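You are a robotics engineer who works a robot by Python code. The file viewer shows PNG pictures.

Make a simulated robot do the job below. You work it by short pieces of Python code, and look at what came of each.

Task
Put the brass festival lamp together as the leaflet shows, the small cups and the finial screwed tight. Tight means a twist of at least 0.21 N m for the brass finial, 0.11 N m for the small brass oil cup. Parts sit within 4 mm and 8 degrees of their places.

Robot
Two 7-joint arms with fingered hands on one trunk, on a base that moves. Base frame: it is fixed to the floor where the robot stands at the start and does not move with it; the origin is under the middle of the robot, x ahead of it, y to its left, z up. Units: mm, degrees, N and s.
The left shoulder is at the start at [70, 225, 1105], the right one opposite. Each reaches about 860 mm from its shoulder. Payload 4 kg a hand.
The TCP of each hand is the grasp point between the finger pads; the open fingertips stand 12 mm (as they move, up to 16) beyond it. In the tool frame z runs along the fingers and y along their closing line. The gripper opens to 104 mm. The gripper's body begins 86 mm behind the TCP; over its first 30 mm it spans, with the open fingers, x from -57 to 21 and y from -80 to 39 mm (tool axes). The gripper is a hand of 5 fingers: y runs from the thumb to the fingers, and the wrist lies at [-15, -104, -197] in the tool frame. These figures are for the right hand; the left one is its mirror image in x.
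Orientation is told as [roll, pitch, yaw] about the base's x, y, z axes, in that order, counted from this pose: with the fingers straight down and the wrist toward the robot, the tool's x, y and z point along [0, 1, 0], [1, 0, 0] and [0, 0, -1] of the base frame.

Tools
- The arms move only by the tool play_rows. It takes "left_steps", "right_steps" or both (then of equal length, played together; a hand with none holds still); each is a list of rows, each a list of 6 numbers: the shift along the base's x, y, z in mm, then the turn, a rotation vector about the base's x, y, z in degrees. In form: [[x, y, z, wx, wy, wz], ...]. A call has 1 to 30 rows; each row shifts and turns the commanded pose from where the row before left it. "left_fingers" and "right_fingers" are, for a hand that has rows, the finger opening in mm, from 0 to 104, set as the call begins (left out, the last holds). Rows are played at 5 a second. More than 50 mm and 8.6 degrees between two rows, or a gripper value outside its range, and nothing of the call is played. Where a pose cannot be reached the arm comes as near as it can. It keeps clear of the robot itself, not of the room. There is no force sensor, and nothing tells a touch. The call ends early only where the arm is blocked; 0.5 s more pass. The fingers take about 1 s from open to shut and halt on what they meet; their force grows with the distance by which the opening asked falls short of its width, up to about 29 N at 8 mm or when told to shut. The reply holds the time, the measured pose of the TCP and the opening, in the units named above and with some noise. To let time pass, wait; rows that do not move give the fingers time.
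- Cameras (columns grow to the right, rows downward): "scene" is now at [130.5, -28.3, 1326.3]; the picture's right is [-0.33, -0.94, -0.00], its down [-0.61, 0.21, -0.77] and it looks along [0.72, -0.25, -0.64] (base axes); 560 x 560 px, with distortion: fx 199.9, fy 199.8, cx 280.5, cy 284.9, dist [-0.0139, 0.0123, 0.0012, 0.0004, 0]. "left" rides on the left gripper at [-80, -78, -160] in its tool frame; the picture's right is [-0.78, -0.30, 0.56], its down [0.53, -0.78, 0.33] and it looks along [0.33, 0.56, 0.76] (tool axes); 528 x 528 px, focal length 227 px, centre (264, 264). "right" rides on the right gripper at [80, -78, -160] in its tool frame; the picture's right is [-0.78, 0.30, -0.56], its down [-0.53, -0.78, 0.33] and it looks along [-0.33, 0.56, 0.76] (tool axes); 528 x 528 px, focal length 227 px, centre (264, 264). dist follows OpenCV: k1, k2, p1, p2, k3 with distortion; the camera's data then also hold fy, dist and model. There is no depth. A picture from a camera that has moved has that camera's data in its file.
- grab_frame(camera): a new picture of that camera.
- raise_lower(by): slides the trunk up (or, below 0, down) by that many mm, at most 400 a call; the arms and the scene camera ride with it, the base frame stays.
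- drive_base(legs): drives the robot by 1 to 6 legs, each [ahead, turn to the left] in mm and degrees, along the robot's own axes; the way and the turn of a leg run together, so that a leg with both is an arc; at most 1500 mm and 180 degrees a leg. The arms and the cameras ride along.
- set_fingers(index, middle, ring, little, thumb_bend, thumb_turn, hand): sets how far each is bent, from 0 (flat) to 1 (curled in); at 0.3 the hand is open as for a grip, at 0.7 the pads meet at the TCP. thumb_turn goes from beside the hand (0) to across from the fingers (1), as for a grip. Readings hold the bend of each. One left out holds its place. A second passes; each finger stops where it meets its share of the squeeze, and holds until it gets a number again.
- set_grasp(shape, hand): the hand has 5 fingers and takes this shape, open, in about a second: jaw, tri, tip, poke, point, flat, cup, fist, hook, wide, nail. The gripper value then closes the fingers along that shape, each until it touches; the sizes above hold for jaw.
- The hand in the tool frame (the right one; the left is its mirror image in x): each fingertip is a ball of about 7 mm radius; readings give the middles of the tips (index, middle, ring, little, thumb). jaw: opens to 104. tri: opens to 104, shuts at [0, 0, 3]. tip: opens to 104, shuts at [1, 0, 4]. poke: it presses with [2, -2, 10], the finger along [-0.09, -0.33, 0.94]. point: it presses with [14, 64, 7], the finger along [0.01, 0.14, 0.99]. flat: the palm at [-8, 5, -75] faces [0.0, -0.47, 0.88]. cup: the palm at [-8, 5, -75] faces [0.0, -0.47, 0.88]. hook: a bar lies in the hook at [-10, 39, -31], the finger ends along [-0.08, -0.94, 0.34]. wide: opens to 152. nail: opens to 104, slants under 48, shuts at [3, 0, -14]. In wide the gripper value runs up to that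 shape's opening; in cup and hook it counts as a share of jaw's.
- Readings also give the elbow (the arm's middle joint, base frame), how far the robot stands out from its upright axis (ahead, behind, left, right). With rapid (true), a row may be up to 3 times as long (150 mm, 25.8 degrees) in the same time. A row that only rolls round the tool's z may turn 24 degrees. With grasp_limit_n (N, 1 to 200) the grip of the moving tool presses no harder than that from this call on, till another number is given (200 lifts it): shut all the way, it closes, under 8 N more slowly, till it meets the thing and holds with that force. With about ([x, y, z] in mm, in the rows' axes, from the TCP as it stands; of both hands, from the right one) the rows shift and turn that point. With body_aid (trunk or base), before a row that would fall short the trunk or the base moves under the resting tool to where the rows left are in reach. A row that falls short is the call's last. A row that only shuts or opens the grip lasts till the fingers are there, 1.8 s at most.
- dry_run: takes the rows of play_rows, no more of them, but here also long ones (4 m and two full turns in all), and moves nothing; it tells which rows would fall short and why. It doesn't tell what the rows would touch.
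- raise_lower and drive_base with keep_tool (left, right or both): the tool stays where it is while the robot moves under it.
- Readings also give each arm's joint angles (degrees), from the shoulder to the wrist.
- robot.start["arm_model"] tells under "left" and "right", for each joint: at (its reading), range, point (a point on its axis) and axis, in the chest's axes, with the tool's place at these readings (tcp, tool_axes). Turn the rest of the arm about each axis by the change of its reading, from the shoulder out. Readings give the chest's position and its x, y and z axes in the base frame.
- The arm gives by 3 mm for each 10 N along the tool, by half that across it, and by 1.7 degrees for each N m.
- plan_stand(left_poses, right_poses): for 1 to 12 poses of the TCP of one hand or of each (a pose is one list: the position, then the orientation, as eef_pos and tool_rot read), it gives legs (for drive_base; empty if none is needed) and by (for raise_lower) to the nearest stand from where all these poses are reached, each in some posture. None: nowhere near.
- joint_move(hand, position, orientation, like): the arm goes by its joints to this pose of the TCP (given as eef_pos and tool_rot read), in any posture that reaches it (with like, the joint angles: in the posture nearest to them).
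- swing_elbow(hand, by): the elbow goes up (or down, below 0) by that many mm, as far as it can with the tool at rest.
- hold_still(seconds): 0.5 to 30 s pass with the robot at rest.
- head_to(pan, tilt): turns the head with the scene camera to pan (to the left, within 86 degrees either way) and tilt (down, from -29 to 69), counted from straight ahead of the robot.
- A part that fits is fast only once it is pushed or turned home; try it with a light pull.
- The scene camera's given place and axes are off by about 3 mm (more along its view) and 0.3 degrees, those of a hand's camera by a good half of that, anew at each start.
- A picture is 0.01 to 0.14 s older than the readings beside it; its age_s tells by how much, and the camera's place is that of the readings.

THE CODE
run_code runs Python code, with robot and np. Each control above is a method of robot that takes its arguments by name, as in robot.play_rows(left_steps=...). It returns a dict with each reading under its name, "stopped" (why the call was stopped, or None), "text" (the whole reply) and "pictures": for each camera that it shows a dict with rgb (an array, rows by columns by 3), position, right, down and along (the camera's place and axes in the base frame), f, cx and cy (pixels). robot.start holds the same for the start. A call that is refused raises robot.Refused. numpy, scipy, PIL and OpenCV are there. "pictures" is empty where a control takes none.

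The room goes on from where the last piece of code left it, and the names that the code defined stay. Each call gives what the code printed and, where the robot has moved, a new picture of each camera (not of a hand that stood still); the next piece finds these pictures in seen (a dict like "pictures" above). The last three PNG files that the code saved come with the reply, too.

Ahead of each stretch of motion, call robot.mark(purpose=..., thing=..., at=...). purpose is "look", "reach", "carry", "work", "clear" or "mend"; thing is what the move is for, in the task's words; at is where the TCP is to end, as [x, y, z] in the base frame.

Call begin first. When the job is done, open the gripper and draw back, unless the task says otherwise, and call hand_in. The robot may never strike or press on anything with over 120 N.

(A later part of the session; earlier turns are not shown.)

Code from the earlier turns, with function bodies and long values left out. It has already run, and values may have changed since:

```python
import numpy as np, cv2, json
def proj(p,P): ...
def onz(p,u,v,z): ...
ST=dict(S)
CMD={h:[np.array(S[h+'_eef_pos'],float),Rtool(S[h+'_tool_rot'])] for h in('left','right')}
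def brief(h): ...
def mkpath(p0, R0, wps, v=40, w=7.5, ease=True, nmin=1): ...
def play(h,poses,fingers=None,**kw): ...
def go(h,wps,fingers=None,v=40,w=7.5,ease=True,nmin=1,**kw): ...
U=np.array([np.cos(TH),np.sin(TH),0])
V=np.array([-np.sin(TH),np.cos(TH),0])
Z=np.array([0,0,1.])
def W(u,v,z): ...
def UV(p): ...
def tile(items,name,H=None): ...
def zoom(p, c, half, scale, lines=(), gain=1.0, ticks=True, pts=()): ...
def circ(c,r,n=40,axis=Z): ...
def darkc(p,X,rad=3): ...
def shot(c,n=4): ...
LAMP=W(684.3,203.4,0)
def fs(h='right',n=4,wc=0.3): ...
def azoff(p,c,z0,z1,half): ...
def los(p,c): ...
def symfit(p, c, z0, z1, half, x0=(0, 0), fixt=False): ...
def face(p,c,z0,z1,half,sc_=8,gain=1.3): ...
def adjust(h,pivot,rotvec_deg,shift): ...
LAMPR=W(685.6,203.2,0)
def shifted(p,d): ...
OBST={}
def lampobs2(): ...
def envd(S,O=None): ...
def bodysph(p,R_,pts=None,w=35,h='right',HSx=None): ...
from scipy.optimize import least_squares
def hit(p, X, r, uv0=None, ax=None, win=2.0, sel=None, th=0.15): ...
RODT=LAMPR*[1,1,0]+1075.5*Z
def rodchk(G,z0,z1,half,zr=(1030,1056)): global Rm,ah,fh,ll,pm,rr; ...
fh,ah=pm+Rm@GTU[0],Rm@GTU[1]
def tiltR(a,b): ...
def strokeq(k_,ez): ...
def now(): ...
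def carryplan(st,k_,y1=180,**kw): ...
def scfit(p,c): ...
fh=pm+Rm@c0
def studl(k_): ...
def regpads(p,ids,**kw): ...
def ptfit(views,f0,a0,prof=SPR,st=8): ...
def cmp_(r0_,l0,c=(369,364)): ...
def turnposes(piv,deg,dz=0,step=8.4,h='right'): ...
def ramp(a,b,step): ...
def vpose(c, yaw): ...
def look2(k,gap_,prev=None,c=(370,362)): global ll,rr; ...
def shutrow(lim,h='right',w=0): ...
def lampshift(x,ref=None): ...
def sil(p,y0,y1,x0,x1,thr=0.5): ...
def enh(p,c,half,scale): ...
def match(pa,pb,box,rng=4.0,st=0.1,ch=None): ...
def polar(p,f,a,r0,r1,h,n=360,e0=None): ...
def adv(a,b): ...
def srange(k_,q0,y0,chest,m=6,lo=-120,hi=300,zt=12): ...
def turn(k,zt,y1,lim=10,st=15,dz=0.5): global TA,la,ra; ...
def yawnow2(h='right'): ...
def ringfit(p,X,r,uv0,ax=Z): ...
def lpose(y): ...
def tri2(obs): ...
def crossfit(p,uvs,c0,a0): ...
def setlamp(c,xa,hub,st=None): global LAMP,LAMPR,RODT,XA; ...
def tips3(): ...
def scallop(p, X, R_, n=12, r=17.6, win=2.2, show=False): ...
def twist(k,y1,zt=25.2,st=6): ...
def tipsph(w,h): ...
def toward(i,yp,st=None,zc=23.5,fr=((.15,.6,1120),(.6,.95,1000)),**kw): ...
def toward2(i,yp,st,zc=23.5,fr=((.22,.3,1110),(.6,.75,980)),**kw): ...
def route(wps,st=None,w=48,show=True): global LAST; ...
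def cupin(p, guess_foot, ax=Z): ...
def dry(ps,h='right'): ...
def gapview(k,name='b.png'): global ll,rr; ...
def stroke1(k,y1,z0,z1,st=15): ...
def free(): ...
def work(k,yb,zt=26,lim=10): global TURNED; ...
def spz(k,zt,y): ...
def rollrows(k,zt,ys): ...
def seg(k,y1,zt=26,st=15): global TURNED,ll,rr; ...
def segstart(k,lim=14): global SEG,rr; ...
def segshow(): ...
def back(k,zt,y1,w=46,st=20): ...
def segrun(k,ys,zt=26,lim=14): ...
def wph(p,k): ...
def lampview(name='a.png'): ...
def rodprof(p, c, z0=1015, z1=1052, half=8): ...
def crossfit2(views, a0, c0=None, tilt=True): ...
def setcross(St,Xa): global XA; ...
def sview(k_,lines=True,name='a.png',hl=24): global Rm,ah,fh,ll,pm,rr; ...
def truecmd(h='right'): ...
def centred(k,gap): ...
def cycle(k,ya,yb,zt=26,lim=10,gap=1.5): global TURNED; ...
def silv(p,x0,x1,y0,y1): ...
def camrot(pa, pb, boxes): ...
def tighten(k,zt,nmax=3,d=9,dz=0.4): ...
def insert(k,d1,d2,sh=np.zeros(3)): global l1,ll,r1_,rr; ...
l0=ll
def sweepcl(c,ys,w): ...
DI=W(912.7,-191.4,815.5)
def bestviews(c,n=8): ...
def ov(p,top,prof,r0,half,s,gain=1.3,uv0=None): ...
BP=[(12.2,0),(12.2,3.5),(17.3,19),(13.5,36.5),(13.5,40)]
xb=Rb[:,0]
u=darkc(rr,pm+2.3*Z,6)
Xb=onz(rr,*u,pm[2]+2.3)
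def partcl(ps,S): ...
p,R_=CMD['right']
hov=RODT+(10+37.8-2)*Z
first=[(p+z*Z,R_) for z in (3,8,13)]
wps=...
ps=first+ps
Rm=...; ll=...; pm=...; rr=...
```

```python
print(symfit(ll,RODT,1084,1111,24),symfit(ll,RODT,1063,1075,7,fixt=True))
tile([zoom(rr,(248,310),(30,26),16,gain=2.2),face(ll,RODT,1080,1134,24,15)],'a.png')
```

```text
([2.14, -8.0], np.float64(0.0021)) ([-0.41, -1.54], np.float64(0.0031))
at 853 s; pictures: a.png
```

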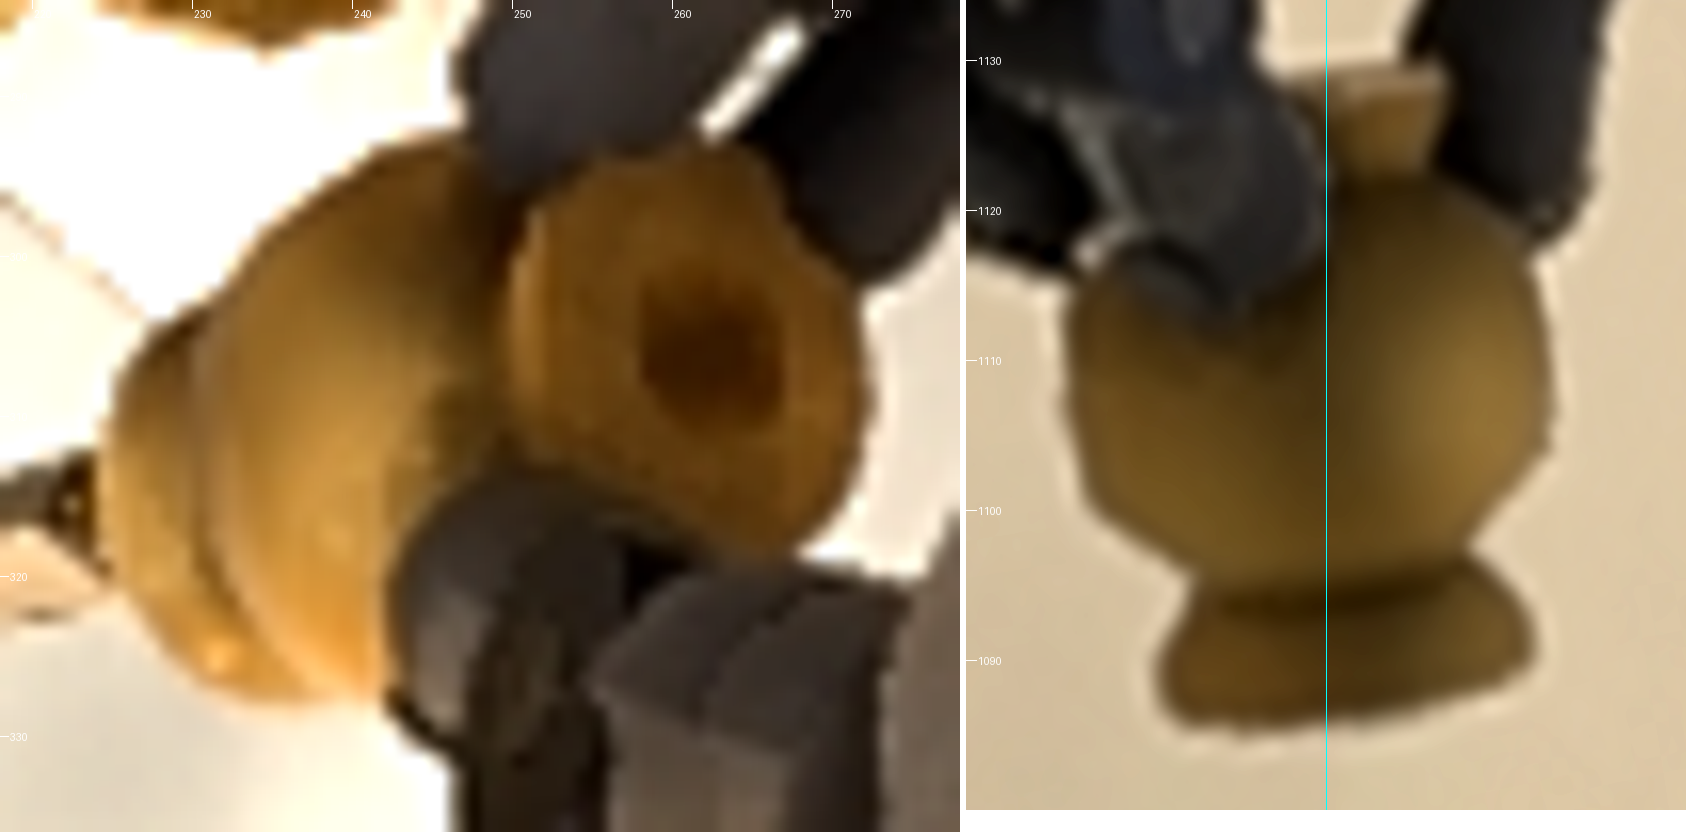

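```python
print(azoff(rr,RODT,1010,1055,9))
s,col,az,D=rodprof(rr,RODT,1020,1055,9);print(az,D,np.c_[s,col.mean(0).mean(1)][::5].round().T.tolist())
def axfit(pr,pl,top_uv,ztop,sym,z0,ring_pts,f0,L,a0=Z):
    d,e=los(pl,RODT)
    def pose(y):return f0+y[:3],tiltR(*y[3:5])@a0
    def rs(y):
        f,a=pose(y);t=f+L*a;out=list(proj(pr,t)-top_uv)+[(t[2]-ztop)*1.0]
        for z_ in (0,22):
            X=f+z_*a;C=pl['position'];lam=((RODT-C)@d)/((X-C)@d);Xp=C+lam*(X-C);out.append(((Xp-RODT)@e-(sym[0]+np.tan(np.radians(sym[1]))*(Xp[2]-z0)))*3)
        for (r,h),pts in ring_pts:
            P=proj(pr,circ(f+h*a,r,120,a));A,B=P[:-1],P[1:];c=A.mean(0)
            for q in pts:
                q=np.array(q,float);t_=np.clip(((q-A)*(B-A)).sum(1)/((B-A)**2).sum(1),0,1);X=A+t_[:,None]*(B-A);dd=np.linalg.norm(X-q,axis=1);m=dd.argmin();out.append(dd[m]*np.sign((q-X[m])@(X[m]-c))*0.7)
        return np.array(out)
    o=least_squares(rs,np.zeros(5));print('res',o.fun.round(1));return pose(o.x)
f_,a_=axfit(rr,ll,np.array([262.2,305.9]),1127.5,(2.14,-8.0),1084,[((12.6,1.2),[(224.2,314),(225.2,308.5),(227.6,304.6),(225.4,320.5),(228.6,325.3),(233,328)]),((16.3,19),[(243.5,292.5),(238,295),(234.5,298.6),(237.5,326.5)])],RODT+12*Z,40)
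print(UV(f_-RODT),UV(a_)*57.3,'tool',Rm.T@(f_-pm),Rm.T@a_)
BQ=[(12.6,0),(12.6,2.5),(16.3,16),(16.3,23),(11.3,40),(5,40)]
ln=[(circ(f_+h*a_,r,40,a_),i%5) for i,(r,h) in enumerate(BQ)]
tile([zoom(rr,(240,312),(40,30),12,gain=2.0,lines=ln+[(np.array([RODT,RODT-150*Z]),1)]),zoom(ll,f_+15*Z,(28,28),13,gain=1.3,lines=ln+[(np.array([RODT,RODT-150*Z]),1)])],'a.png')
```

```text
[(-5.9, 7.58), (-2.1, 5.5), (1.8, 1.02), (4.5, 2.23)]
-124.6435850513406 112.26774647134893 [[-9.0, -9.0, -8.0, -8.0, -7.0, -7.0, -6.0, -6.0, -5.0, -5.0, -4.0, -4.0, -3.0, -3.0, -2.0, -2.0, -1.0, -1.0, -0.0, 0.0, 1.0, 1.0, 2.0, 2.0, 3.0, 3.0, 4.0, 4.0, 5.0, 5.0, 6.0, 6.0, 7.0, 7.0, 8.0, 8.0, 9.0], [121.0, 122.0, 124.0, 126.0, 125.0, 114.0, 89.0, 62.0, 43.0, 35.0, 32.0, 33.0, 37.0, 48.0, 64.0, 78.0, 85.0, 86.0, 87.0, 87.0, 86.0, 85.0, 83.0, 82.0, 82.0, 82.0, 86.0, 94.0, 101.0, 103.0, 103.0, 102.0, 102.0, 101.0, 101.0, 101.0, 101.0]]
res [ 0.3 -0.3 -2.6  0.2  1.2  0.6  0.3  0.1  0.9  1.   0.9  0.4  0.3  0.4  1.8]
[-0.2 -2.1  9.8] [ 5.2  5.5 56.8] tool [ 2.1 -2.2 38.3] [-0.1  0.1 -1. ]
at 853 s; pictures: a.png
```

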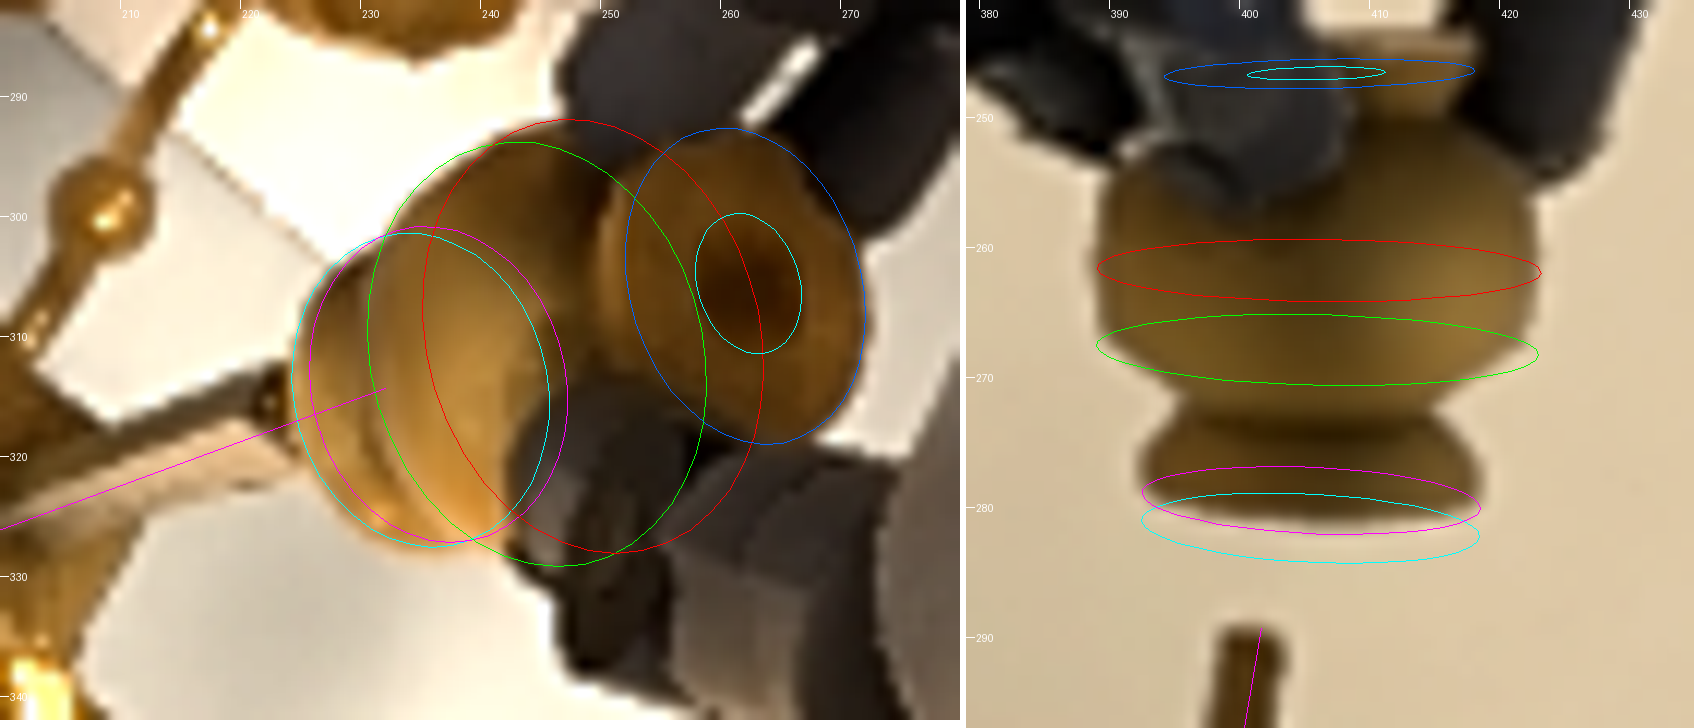

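```python
GB=(Rm.T@(f_-pm),Rm.T@a_)
p,R_=CMD['right'];foot=p+R_@GB[0];rv=np.degrees(np.cross(a_,Z));print(rv)
tg=adjust('right',foot,rv,-0.4*U+2.4*V-7*Z)
ps=mkpath(p,R_,[tg],4,2.6,False)
if dry(ps+[(tg[0]-z*Z,tg[1]) for z in (40,80,88)]):
    robot.mark(purpose='carry',thing='short baluster',at=tg[0].round().tolist())
    play('right',ps);r_b=rr
    rodchk(GB,1077,1104,24,zr=(1040,1060))
    print(match(r_b,rr,(246,292,274,318),3),azoff(rr,RODT,1010,1050,9))
    ln=[(circ(fh+h*ah,r,40,ah),i%5) for i,(r,h) in enumerate(BQ)]
    tile([zoom(rr,(240,312),(40,30),12,gain=2.0,lines=ln+[(np.array([RODT,RODT-150*Z]),1)]),face(ll,RODT,1045,1130,30,9)],'a.png')
```

```text
[ 4.3 -6.2  0. ]
every row is in reach
model [-2.1 -0.1  2.8] [ 0.2  0.1 57.3] [[8.7, 13.0, 3.5], [1.3, -14.7, 3.2]]
part ([0.93, -0.8], np.float64(0.0015)) rod ([-8.0, 6.0], np.float64(0.0)) right cam rod [(-8.5, 0.36), (-5.8, 0.4), (-1.9, 2.39), (0.6, 1.42), (3.1, 2.99), (6.3, 0.99), (7.4, 0.48), (8.5, 0.59)]
([-0.06, 0.12], 0.992) [(-6.0, 8.38), (-1.8, 7.15), (1.1, 1.84), (3.6, 2.02)]
at 854 s; pictures: scene, right, a.png
```

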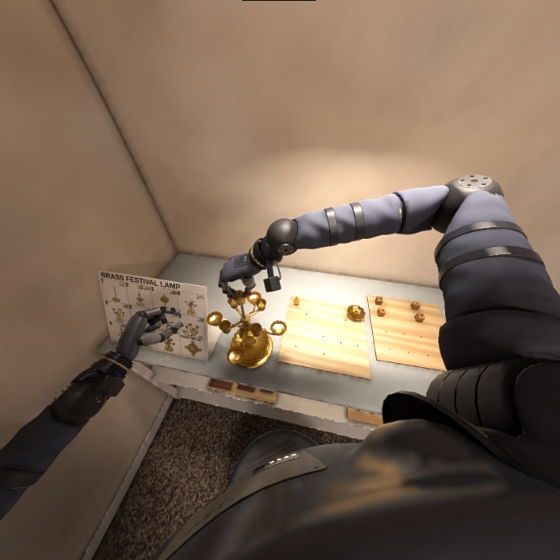

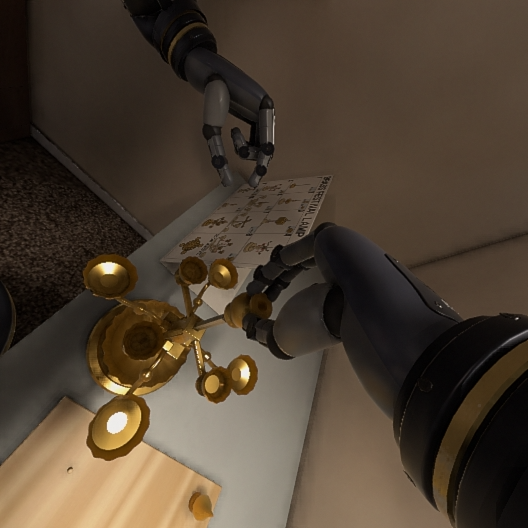

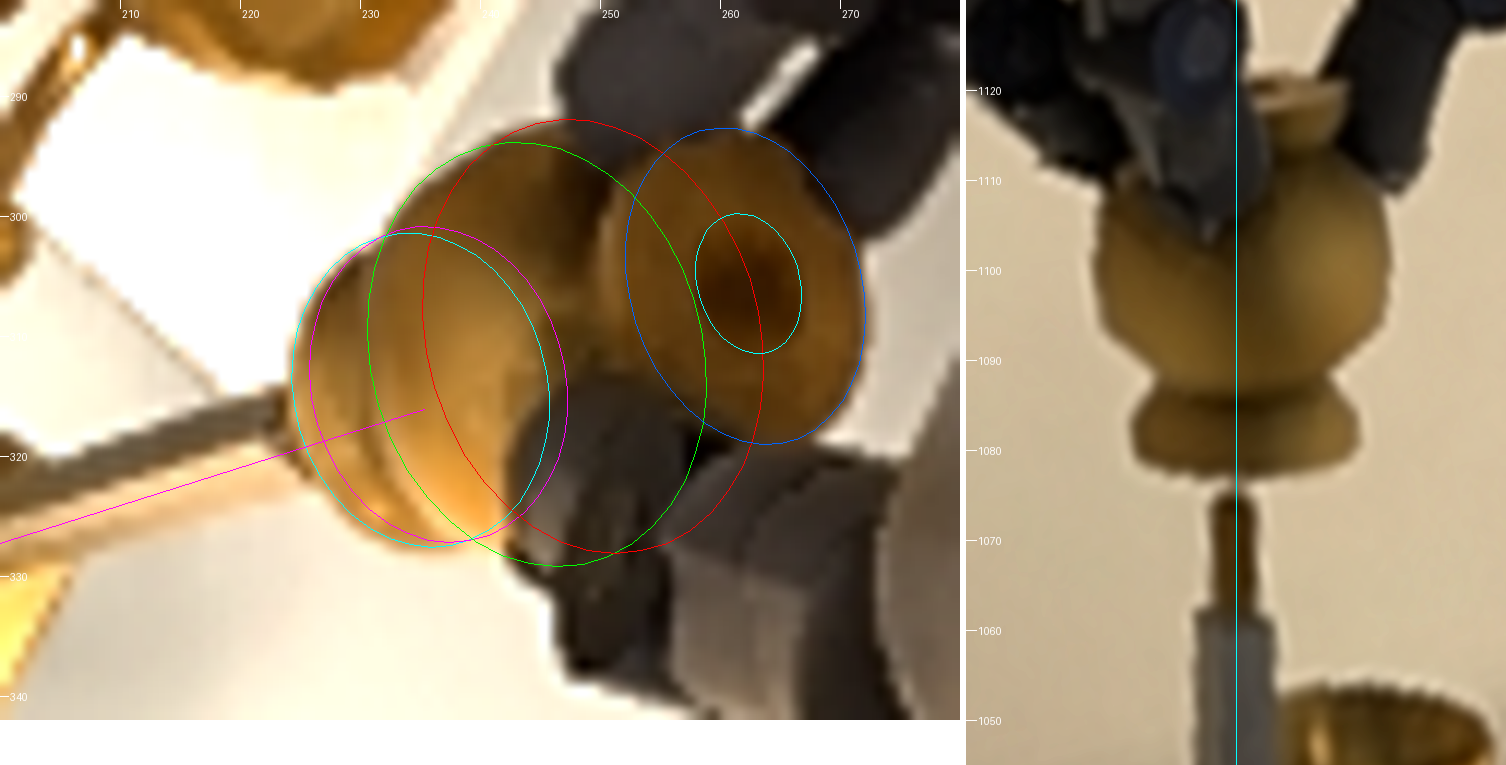

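```python
p,R_=CMD['right'];p=p+1.1*U+0.75*V
robot.mark(purpose='carry',thing='short baluster',at=(p-15*Z).round().tolist())
go('right',[(p-3*Z,R_),(p-15*Z,R_)],v=4,ease=False)
rodchk(GB,1062.5,1089,24,zr=(1040,1060))
print(match(r_b,rr,(246,292,274,318),3),azoff(rr,RODT,1005,1040,9),'rod L',azoff(ll,RODT,1054,1060,9))
ln=[(circ(fh+h*ah,r,40,ah),i%5) for i,(r,h) in enumerate(BQ)]
tile([zoom(rr,(240,312),(40,30),12,gain=2.0,lines=ln+[(np.array([RODT,RODT-150*Z]),1)]),face(ll,RODT,1035,1120,30,9)],'a.png')
```

```text
right t 854.8 pos [713.3, 74.1, 1102.4] rot [-6.0, -4.7, 88.6] w 15.6 q [100.6, 43.4, -110.8, 114.7, 80.5, -33.5, 7.1] err [ 1.4 -1.1  3. ] [0.2 0.1 0.2] stopped None
model [  0.3   0.1 -12.1] [ 0.2  0.  57.3] [[8.2, 13.0, 4.4], [-0.3, -14.5, 3.0]]
part ([-0.17, -1.01], np.float64(0.0008)) rod ([-16.0, 15.0], np.float64(0.0)) right cam rod [(-7.9, 0.57), (-1.7, 2.79), (1.0, 0.57), (3.1, 1.14), (4.0, 1.29), (5.8, 0.9)]
([0.19, 0.75], 0.978) [(-8.0, 0.96), (-5.8, 6.28), (-1.7, 7.04), (1.4, 1.73), (3.7, 1.04)] rod L [(-4.6, 9.22), (-1.7, 1.53), (4.3, 10.58)]
at 855 s; pictures: scene, right, a.png
```

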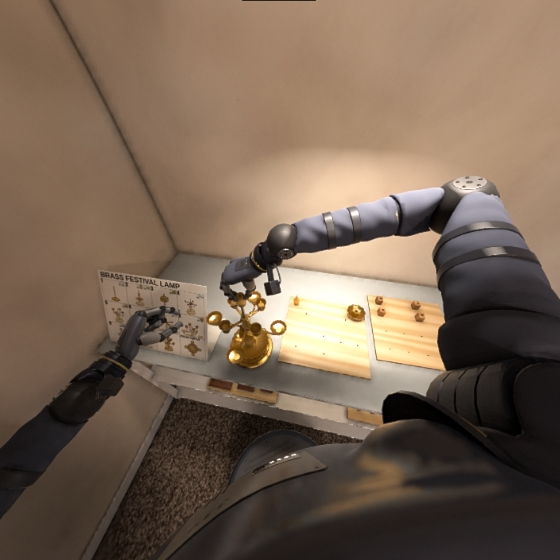

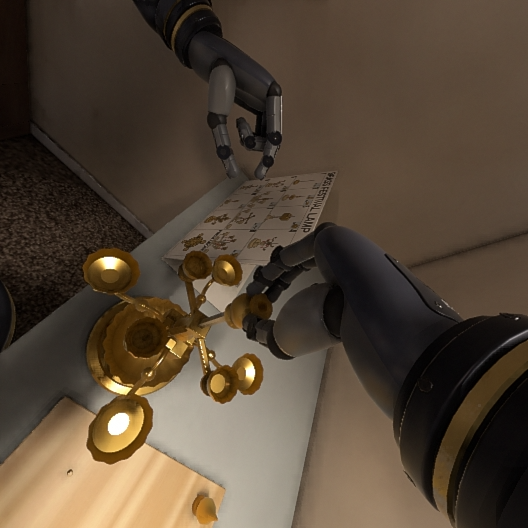

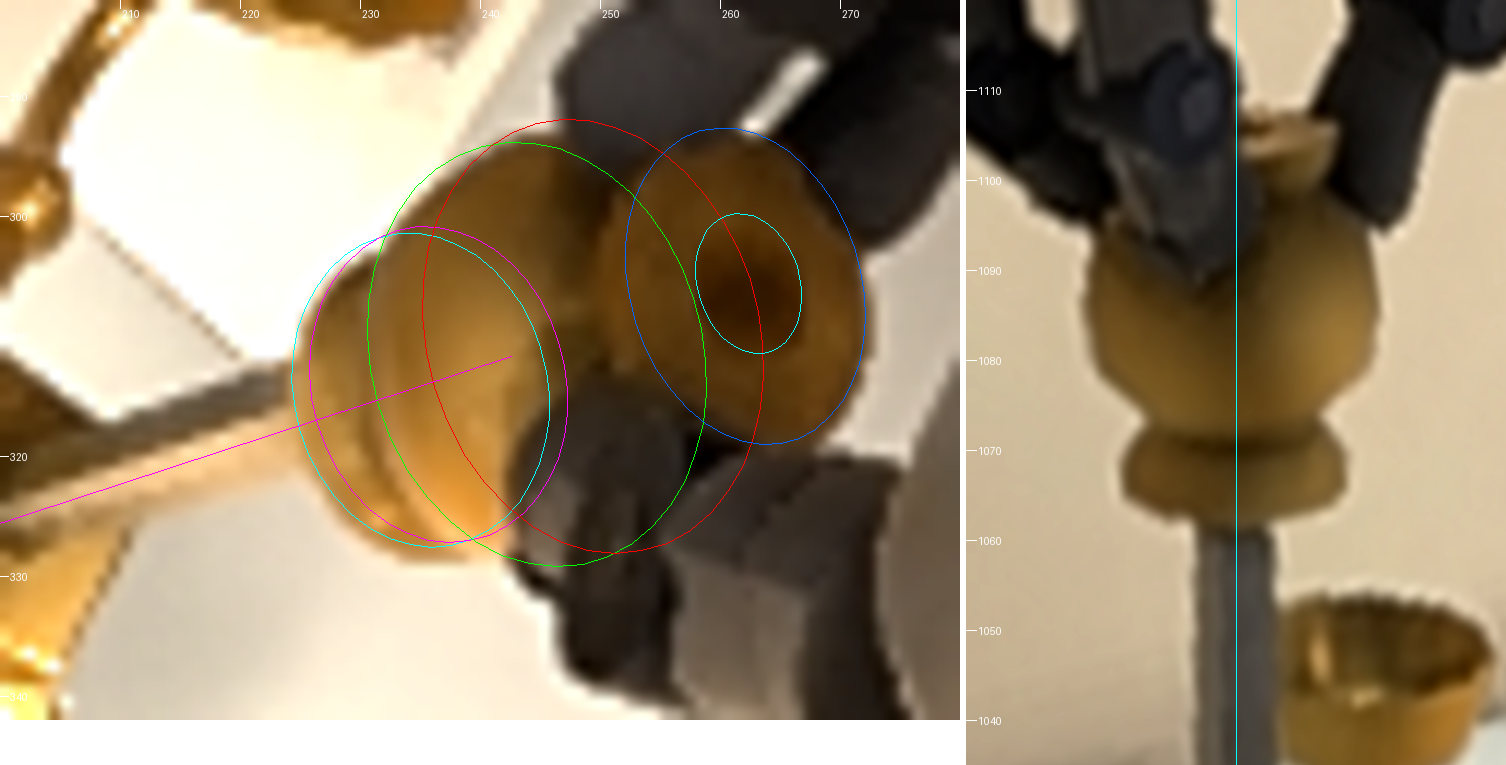

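```python
for p_ in (r_b,rr):
    for z0,z1 in ((1000,1018),(1018,1034),(1034,1050)):print(z0,z1,azoff(p_,RODT,z0,z1,8))
tile([face(rr,RODT,985,1130,30,6,gain=1.8),face(r_b,RODT,985,1130,30,6,gain=1.8)],'a.png')
```

```text
1000 1018 [(-7.2, 1.35), (-5.9, 0.8), (-2.1, 5.27), (0.3, 1.65), (1.7, 0.82), (3.6, 1.45), (6.0, 1.54)]
1018 1034 [(-6.0, 8.84), (-2.2, 6.5), (1.7, 1.77), (4.1, 3.04)]
1034 1050 [(-5.9, 10.05), (-2.0, 6.44), (4.6, 3.23)]
1000 1018 [(-6.0, 2.01), (-1.7, 6.26), (1.1, 2.57), (3.4, 0.89), (6.3, 0.8)]
1018 1034 [(-5.8, 8.54), (-1.7, 7.42), (1.5, 1.77), (3.7, 1.4)]
1034 1050 [(-5.9, 7.86), (-1.7, 4.11), (3.5, 1.07)]
at 855 s; pictures: a.png
```

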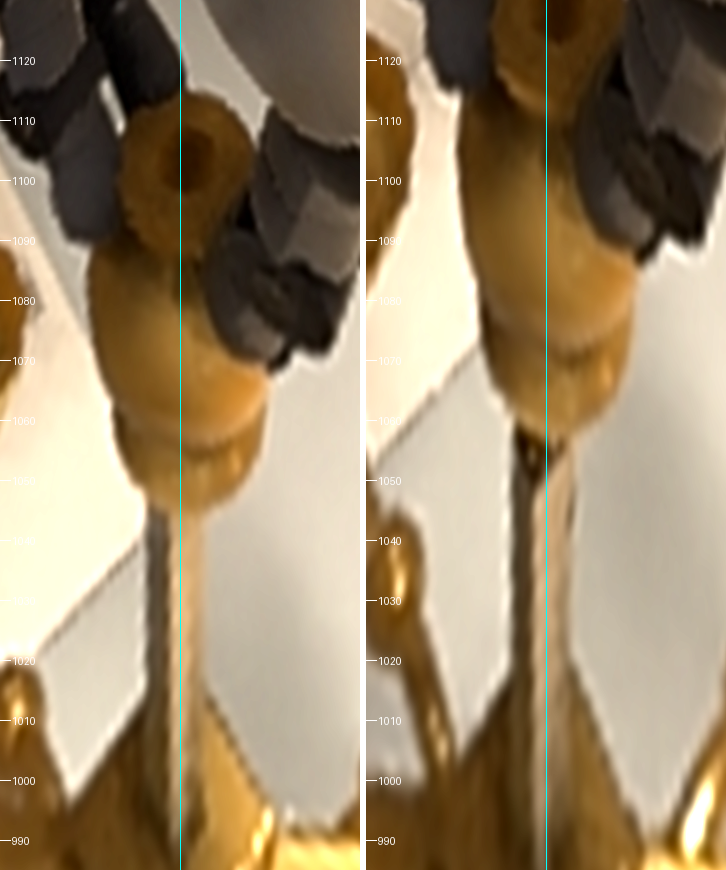

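```python
p,R_=CMD['right'];p=p-1.9*U+0.85*V;r_c=rr;l_c=ll
play('right',[(p-0.3*Z,R_),(p-1.2*Z,R_),(p-2.5*Z,R_),(p-4*Z,R_),(p-6*Z,R_)])
rodchk(GB,1057,1083,24,zr=(1040,1060))
print(match(r_c,rr,(246,292,274,318),3),azoff(rr,RODT,1010,1034,9),'lamp',match(l0,ll,(283,345,326,392)))
tile([face(rr,RODT,1010,1120,30,7,gain=1.8),face(ll,RODT,1030,1115,30,9)],'a.png')
```

```text
model [ -1.5   1.6 -17.4] [ 0.1  0.1 57.3] [[9.2, 12.6, 4.1], [-0.3, -14.5, 3.0]]
part ([-0.75, -1.7], np.float64(0.0012)) rod ([-4.45, 3.2], np.float64(0.0362)) right cam rod [(-8.4, 0.84), (-1.7, 2.74), (1.0, 0.47), (3.9, 2.04), (8.2, 1.07)]
([-0.06, 0.12], 0.979) [(-5.9, 8.6), (-1.7, 7.45), (1.2, 2.37), (3.8, 2.63)] lamp ([-0.06, 0.0], 0.983)
at 856 s; pictures: scene, right, a.png
```

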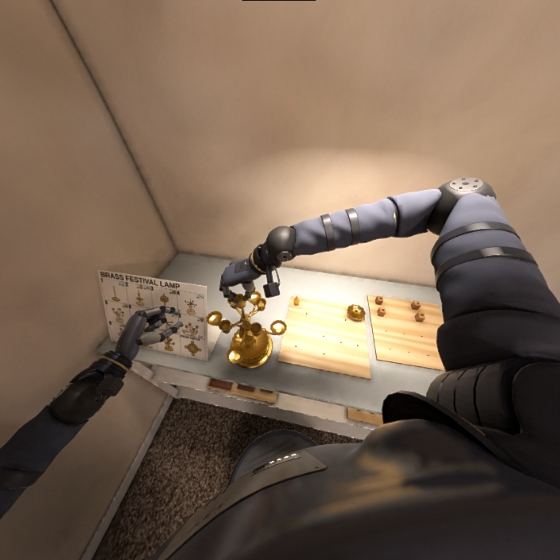

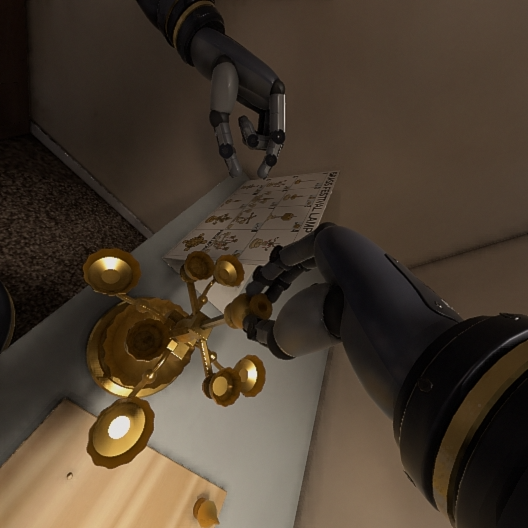

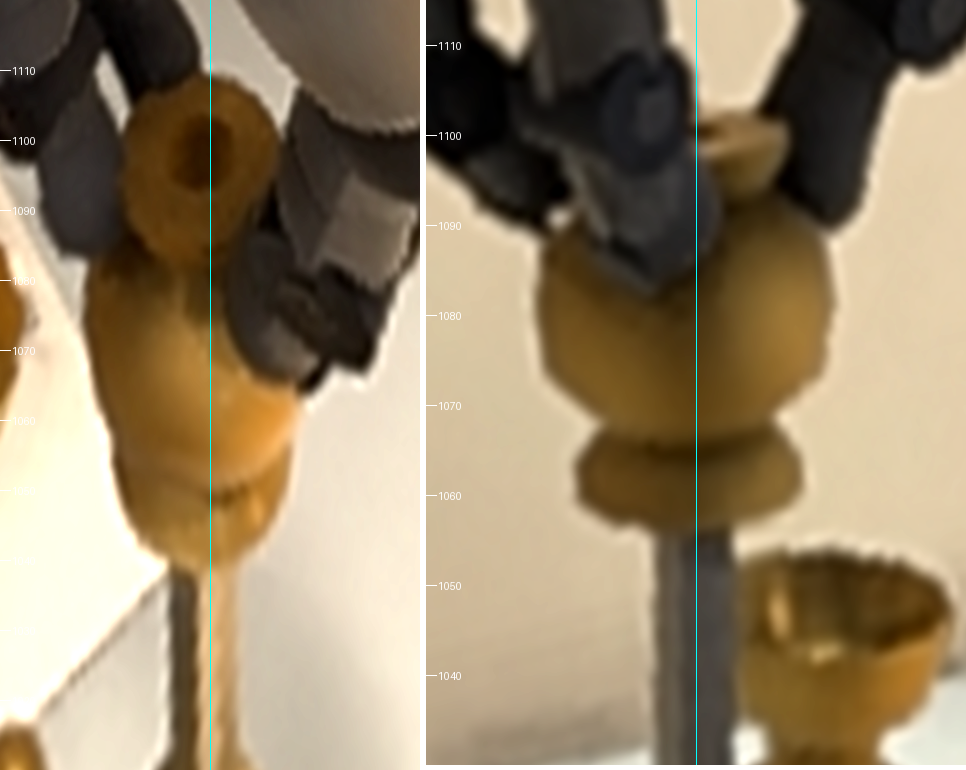

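```python
p,R_=CMD['right'];p=p+0.2*U-0.4*V
O=lampobs2()
for w_ in (17,40):
    H=tipsph(w_,'right');d=envd(bodysph(p-62*Z,R_,None,HSx=H),O)[0];print(w_,d.min().round(1),d.argmin(),np.sort(d)[:5].round(1),np.argsort(d)[:5])
r_d=rr
robot.mark(purpose='carry',thing='short baluster',at=(p-62*Z).round().tolist())
go('right',[(p-8*Z,R_,4),(p-50*Z,R_,9),(p-57*Z,R_,5)],ease=False)
rr=fs('right',6);ll=shifted(shot('left',8),LAMPR-LAMP);print(tips3().tolist(),match(r_d,rr,(246,292,274,318),3),'lamp',match(l0,ll,(283,345,326,392)))
tile([face(rr,RODT,970,1090,30,6.5,gain=1.8),face(ll,RODT,980,1085,40,7.4)],'a.png')
```

```text
17 1.6 40 [1.6 4.  5.1 5.1 5.5] [40 23 10 24 22]
40 4.0 23 [4.  5.1 5.5 8.5 8.8] [23 24 22 21 25]
right t 858.3 pos [712.4, 74.7, 1039.0] rot [-6.1, -4.7, 88.6] w 17.5 q [91.8, 41.7, -112.8, 111.8, 68.3, -28.7, 11.8] err [ 2.1 -1.3  2.6] [0.2 0.  0.2] stopped None
[[7.5, 12.2, 3.0], [-9.0, 16.3, 3.6], [-0.6, -15.6, 2.0]] ([0.5, 0.38], 0.688) lamp ([-0.12, -0.12], 0.985)
at 858 s; pictures: scene, right, a.png
```

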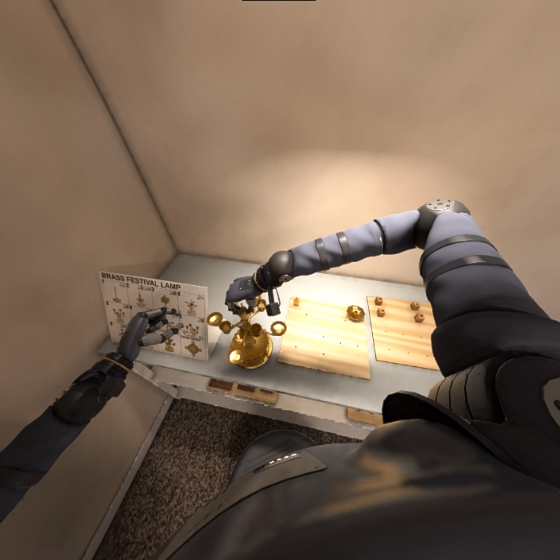

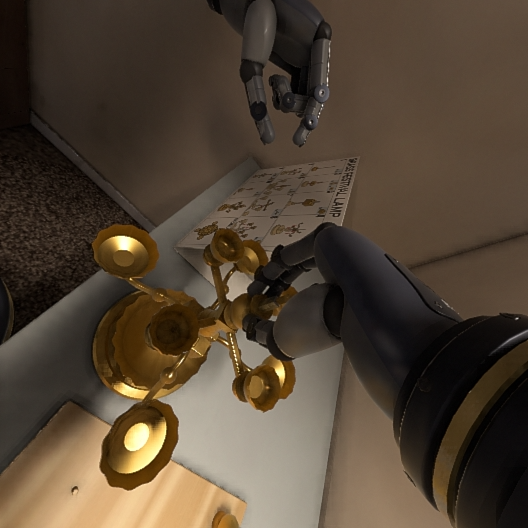

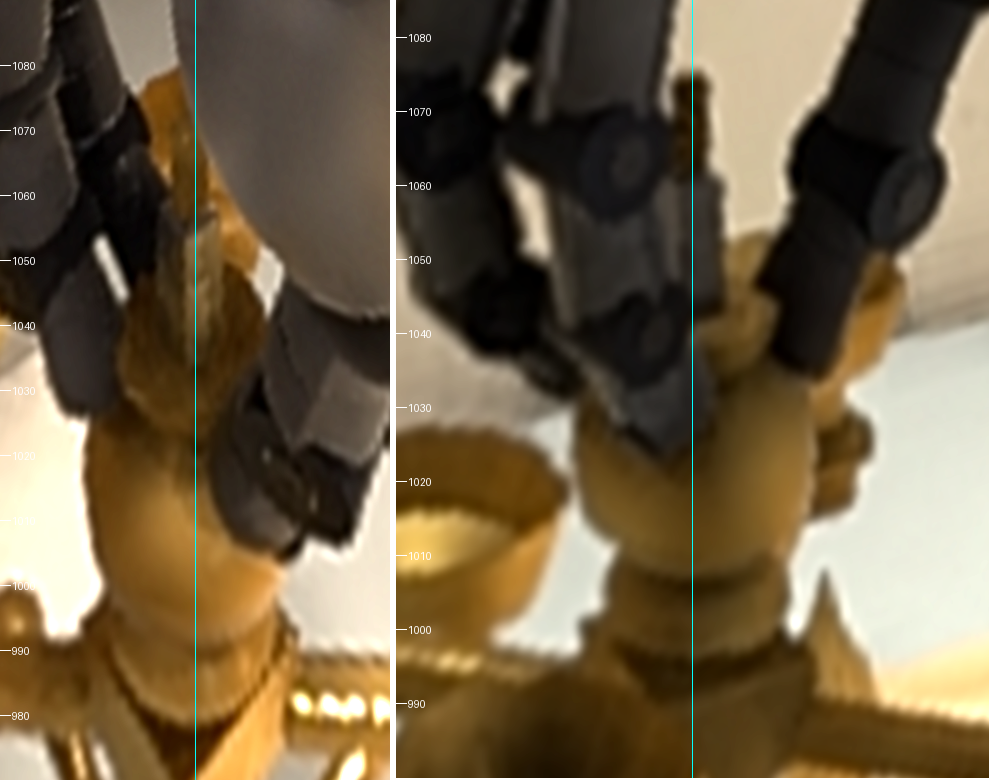

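```python
p,R_=CMD['right'];r_e=rr;l_e=ll
go('right',[(p-5.6*Z,R_)],v=2,ease=False)
rr=fs('right',6);ll=shifted(shot('left',8),LAMPR-LAMP);print(tips3().tolist(),match(r_e,rr,(228,296,250,322),3),'lamp',match(l0,ll,(283,345,326,392)),'bal',match(l_e,ll,(381,327,404,341),6))
tile([face(rr,RODT,970,1090,30,6.5,gain=1.8),face(ll,RODT,980,1085,40,7.4)],'a.png')
```

```text
right t 859.2 pos [713.0, 75.3, 1035.2] rot [-5.9, -4.7, 88.6] w 17.1 q [91.1, 41.6, -112.8, 111.4, 67.6, -28.4, 12.0] err [ 2.7 -0.7  4.4] [0.2 0.2 0.2] stopped None
[[8.9, 12.0, 3.3], [-7.6, 15.8, 3.9], [0.0, -16.4, 2.5]] ([0.88, -0.81], 0.947) lamp ([0.0, 0.06], 0.986) bal ([-0.62, 3.12], 0.927)
at 859 s; pictures: scene, right, a.png
```

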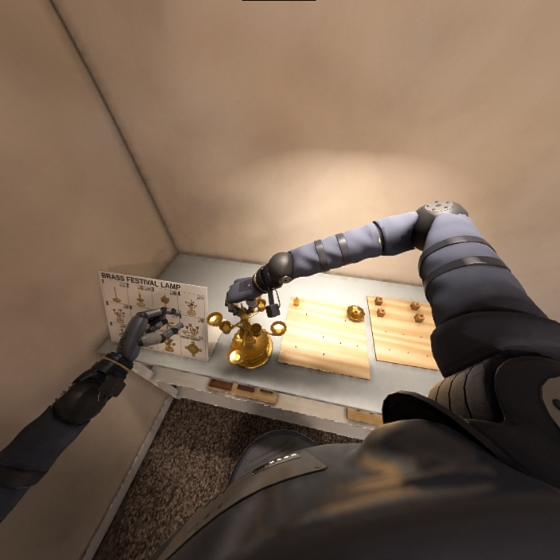

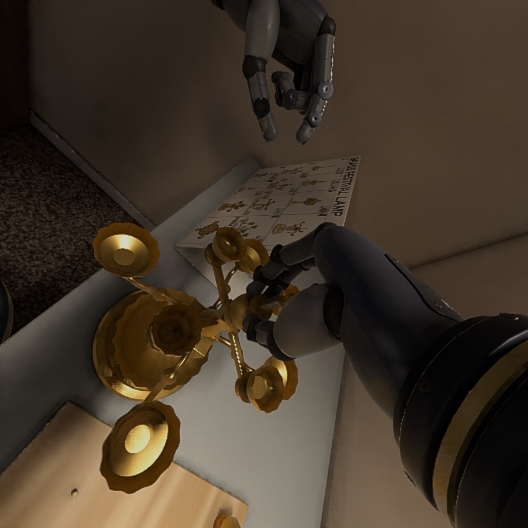

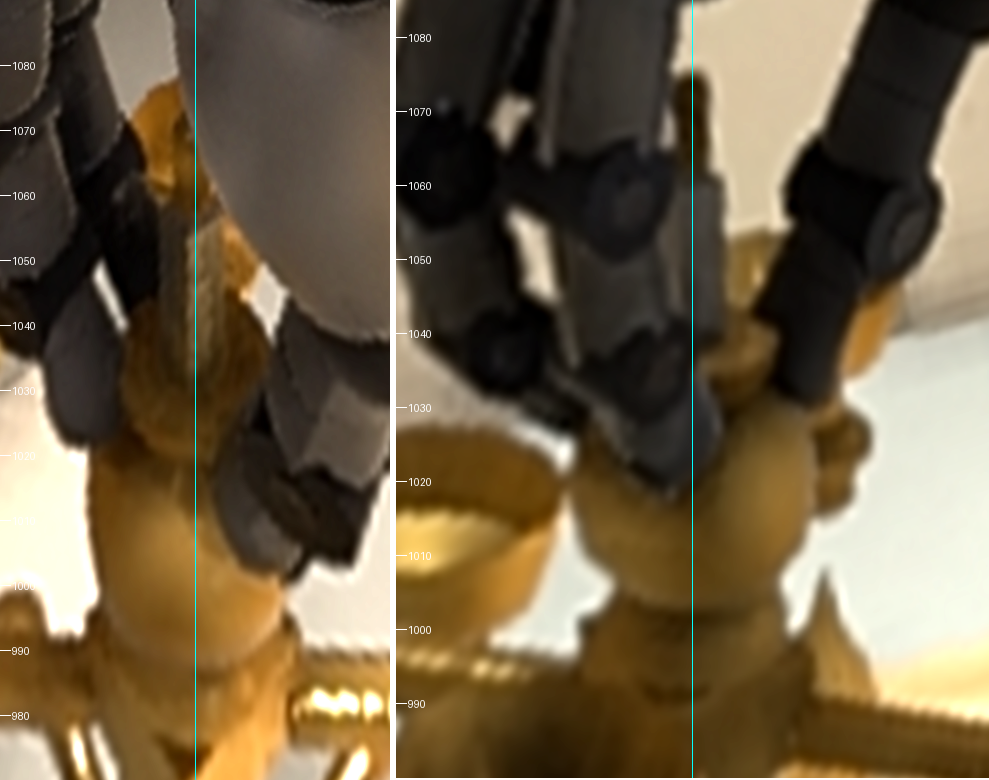

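```python
OBST['bal2']=[np.r_[LAMPR+1017*Z,17],np.r_[LAMPR+1030*Z,12]]
p,R_=CMD['right']
for yd in (45,25,5):
    wps=[(p+8*Z,R_,8),(p+62*Z,R_,28),vpose(W(735,130,1110),85),vpose(W(880,-130,930),yd+8),vpose(DI+45*Z+8*V-4*U,yd),vpose(DI+24*Z,yd)+(18,)]
    ps,o=route(wps,w=36,show=(yd==25));print(yd,len(ps),o[-1][0].round(),o[-1][2].round(1));dry(ps+[vpose(DI-2*Z,yd)])
```

```text
45 19 [ 49.  73. -96.  72. 144. -11. -62.] 0.0
every row is in reach
[ 680.  220. 1035.] 100 [  91.   42. -113.  112.   66.  -29.   13.] [ 748. -184. 1335.] 0.1
[ 689.  205. 1096.] 98 [  99.   46. -111.  116.   78.  -34.   10.] [ 743. -208. 1371.] 0.0
[ 748.  107. 1094.] 80 [ 103.   62. -114.  118.   82.  -39.   11.] [ 713. -298. 1368.] 0.0
[ 798.   16. 1031.] 62 [  97.   75. -119.  117.   66.  -34.   24.] [ 676. -359. 1341.] 0.0
[849. -74. 969.] 44 [  89.   81. -121.  109.   51.  -27.   40.] [ 650. -387. 1327.] 0.0
[ 894. -156.  896.] 29 [  76.   79. -121.   94.   33.  -17.   66.] [ 655. -380. 1310.] 0.0
[ 913. -191.  840.] 25 [  60.   74. -112.   80.   18.  -10.   84.] [ 664. -364. 1277.] 0.0
[ 913. -191.  840.] 25 [  60.   74. -112.   80.   18.  -10.   84.] [ 664. -364. 1277.] 0.0
[[  2.   9.  11.  14.  29.  66.  72.  74.  94. 119. 140. 169. 168. 137. 103.  66.  32.  14.   6.]
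 [181. 193. 214. 237. 263. 291. 303. 305. 309. 309. 310. 313. 318. 324. 303. 275. 248. 232. 225.]] max joint step 11.0
25 19 [  60.   74. -112.   80.   18.  -10.   84.] 0.0
every row is in reach
5 19 [  67.   71. -120.   85.   15.  -28.  106.] 0.0
every row is in reach
at 859 s; pictures: scene
```

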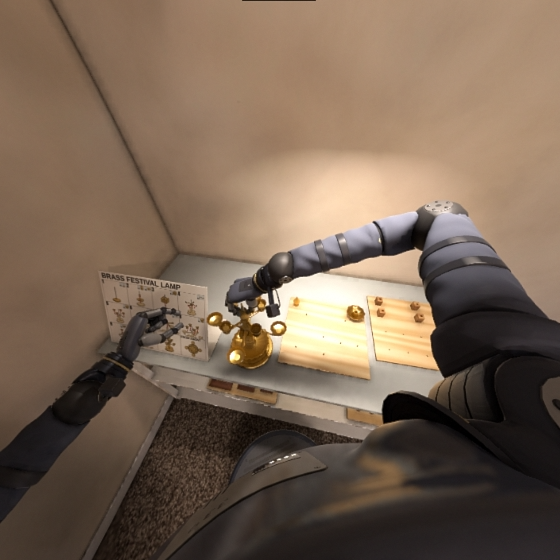

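```python
yd=5
wps=[(p+8*Z,R_,8),(p+66*Z,R_,28),vpose(W(735,130,1110),80),vpose(W(880,-130,930),yd+12),vpose(DI+48*Z+8*V-4*U,yd),vpose(DI+24*Z,yd)+(18,)]
ps,o=route(wps,w=36);print(max(t[0][5] for t in o))
if dry(ps):
    robot.mark(purpose='clear',thing='short baluster',at=(p+66*Z).round().tolist())
    play('right',[(p,R_)],36);print(ST['right_width'])
    robot.mark(purpose='reach',thing='small dish',at=ps[-1][0].round().tolist())
    play('right',ps);brief('right')
    rr=fs('right',8);ll=shifted(shot('left',8),LAMPR-LAMP)
    u=hit(rr,DI,10,win=4);Xb=onz(rr,*u,DI[2]);print(UV(Xb),UV(Xb-DI),'lamp',match(l0,ll,(283,345,326,392)))
    DP=[(10,0),(5.1,0),(39,4),(11,17)]
    tile([zoom(rr,DI-10*Z,(60,60),7,gain=1.4,lines=[(circ(Xb-h*Z,r,40),i%5) for i,(r,h) in enumerate(DP)]),face(ll,RODT,980,1085,40,8)],'a.png')
```

```text
[ 680.  220. 1035.] 100 [  91.   42. -113.  112.   66.  -29.   13.] [ 748. -184. 1335.] 0.1
[ 687.  208. 1098.] 98 [ 100.   45. -111.  116.   77.  -34.   11.] [ 743. -205. 1372.] 0.0
[ 747.  109. 1095.] 75 [ 103.   62. -114.  120.   75.  -41.   23.] [ 714. -297. 1368.] 0.0
[ 798.   17. 1032.] 53 [  95.   74. -118.  120.   53.  -39.   43.] [ 677. -357. 1339.] 0.0
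[849. -74. 969.] 31 [  86.   80. -119.  113.   36.  -37.   66.] [ 654. -383. 1324.] 0.0
[ 895. -158.  895.] 11 [  75.   77. -120.   98.   23.  -33.   92.] [ 661. -373. 1306.] 0.0
[ 913. -191.  840.] 5 [  66.   72. -119.   85.   16.  -28.  106.] [ 675. -352. 1281.] 0.0
[ 913. -191.  840.] 5 [  66.   72. -119.   85.   16.  -28.  106.] [ 675. -352. 1281.] 0.0
[[  2.   9.  11.  19.  28.  63.  72.  74.  95. 122. 144. 173. 168. 134.  98.  61.  30.  14.   6.]
 [181. 194. 215. 237. 262. 287. 300. 303. 305. 303. 301. 301. 303. 306. 305. 276. 247. 232. 224.]] max joint step 9.0
-27.86355663653236
every row is in reach
36.4
right t 865.0 pos [855.4, -373.6, 843.2] rot [0.1, -0.3, -6.6] w 36.7 q [64.1, 72.2, -115.1, 85.7, 16.4, -28.3, 103.7] err [1.1 0.4 3.7] [ 0.1 -0.3  0.2] stopped None
[ 911.  -190.9  815.5] [-1.7  0.5  0. ] lamp ([-0.19, 0.0], 0.976)
at 865 s; pictures: scene, right, a.png
```

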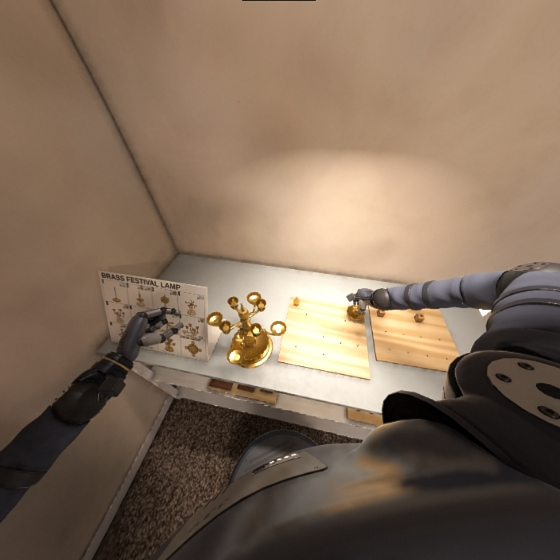

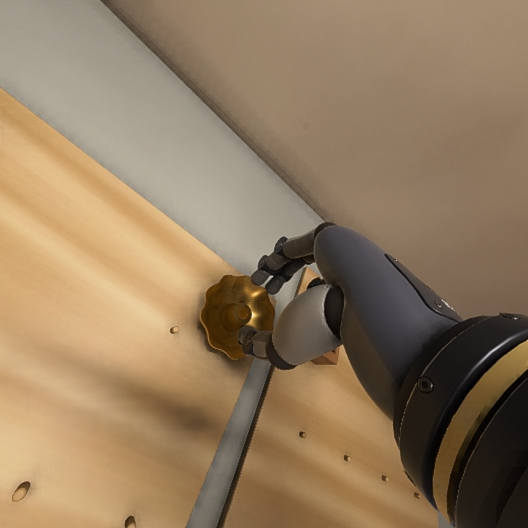

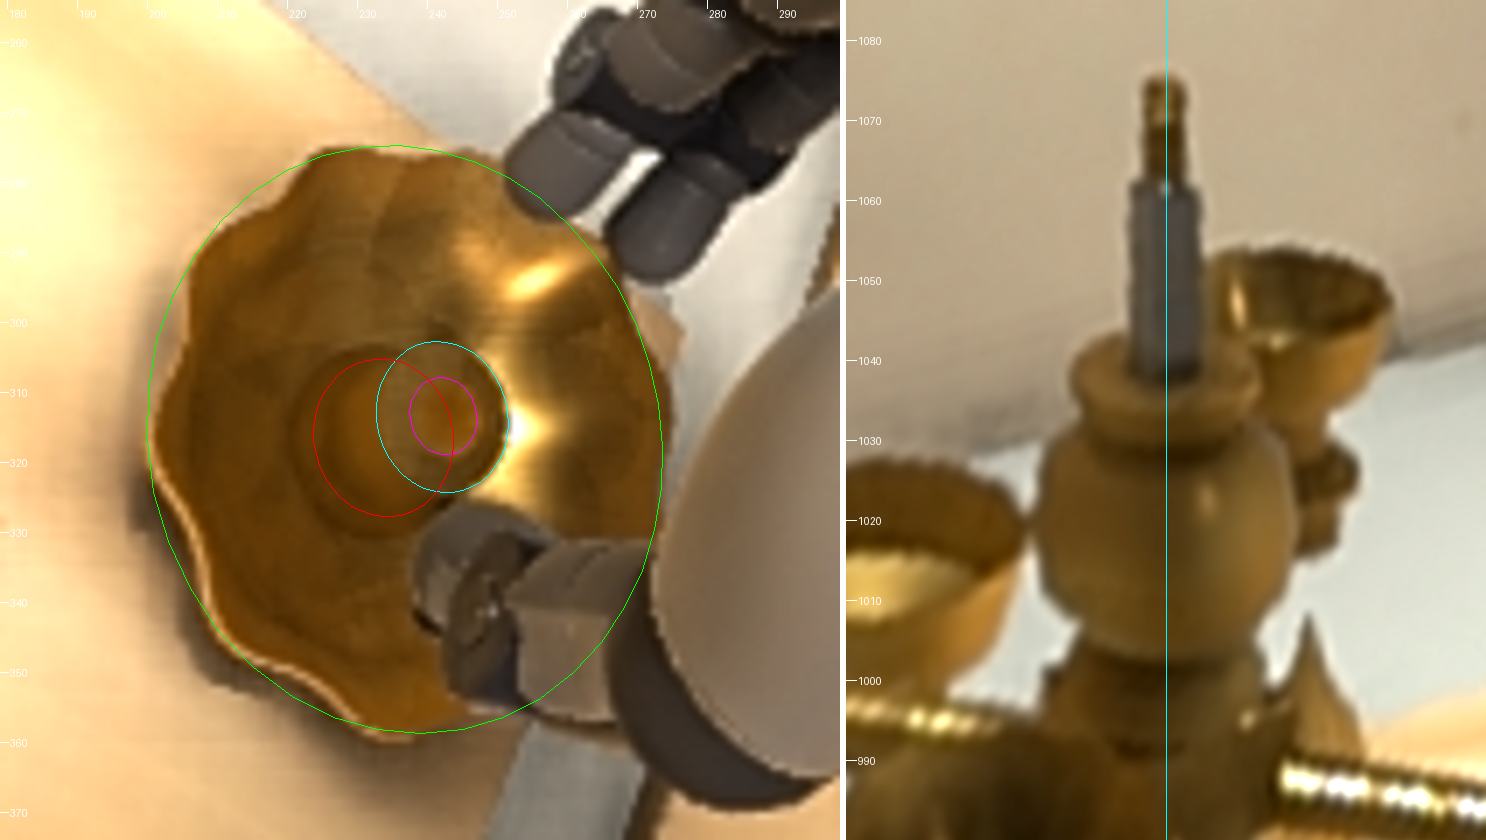

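```python
pm,Rm=rr['tool'];pc,R_=CMD['right'];rel=Xb-pm;print('rel',UV(rel))
tg=pc+rel-1.5*Z
robot.mark(purpose='reach',thing='small dish',at=tg.round().tolist())
go('right',[(tg+12*Z,R_,10),(tg,R_,6)],30,ease=False)
rr=fs('right',8);pm,Rm=rr['tool'];u=hit(rr,pm*[1,1,0]+815.5*Z,10,win=3);Xb=onz(rr,*u,815.5);print('in tool',Rm.T@(Xb-pm),tips3().tolist())
tile([zoom(rr,(255,308),(55,55),7.5,gain=1.5,lines=[(circ(Xb-h*Z,r,40),i%5) for i,(r,h) in enumerate(DP)])],'a.png')
```

```text
rel [ -2.6   0.4 -26.4]
right t 866.2 pos [853.9, -374.0, 815.1] rot [0.1, -0.3, -6.6] w 28.0 q [60.9, 68.6, -116.0, 81.3, 10.8, -26.7, 111.1] err [ 2.1 -0.9  3.5] [ 0.1 -0.3  0.2] stopped None
in tool [ 0.6 -0.8 -1.1] [[9.1, 21.9, 3.8], [-9.1, 21.7, 4.6], [-0.4, -23.9, 2.5]]
at 866 s; pictures: scene, right, a.png
```

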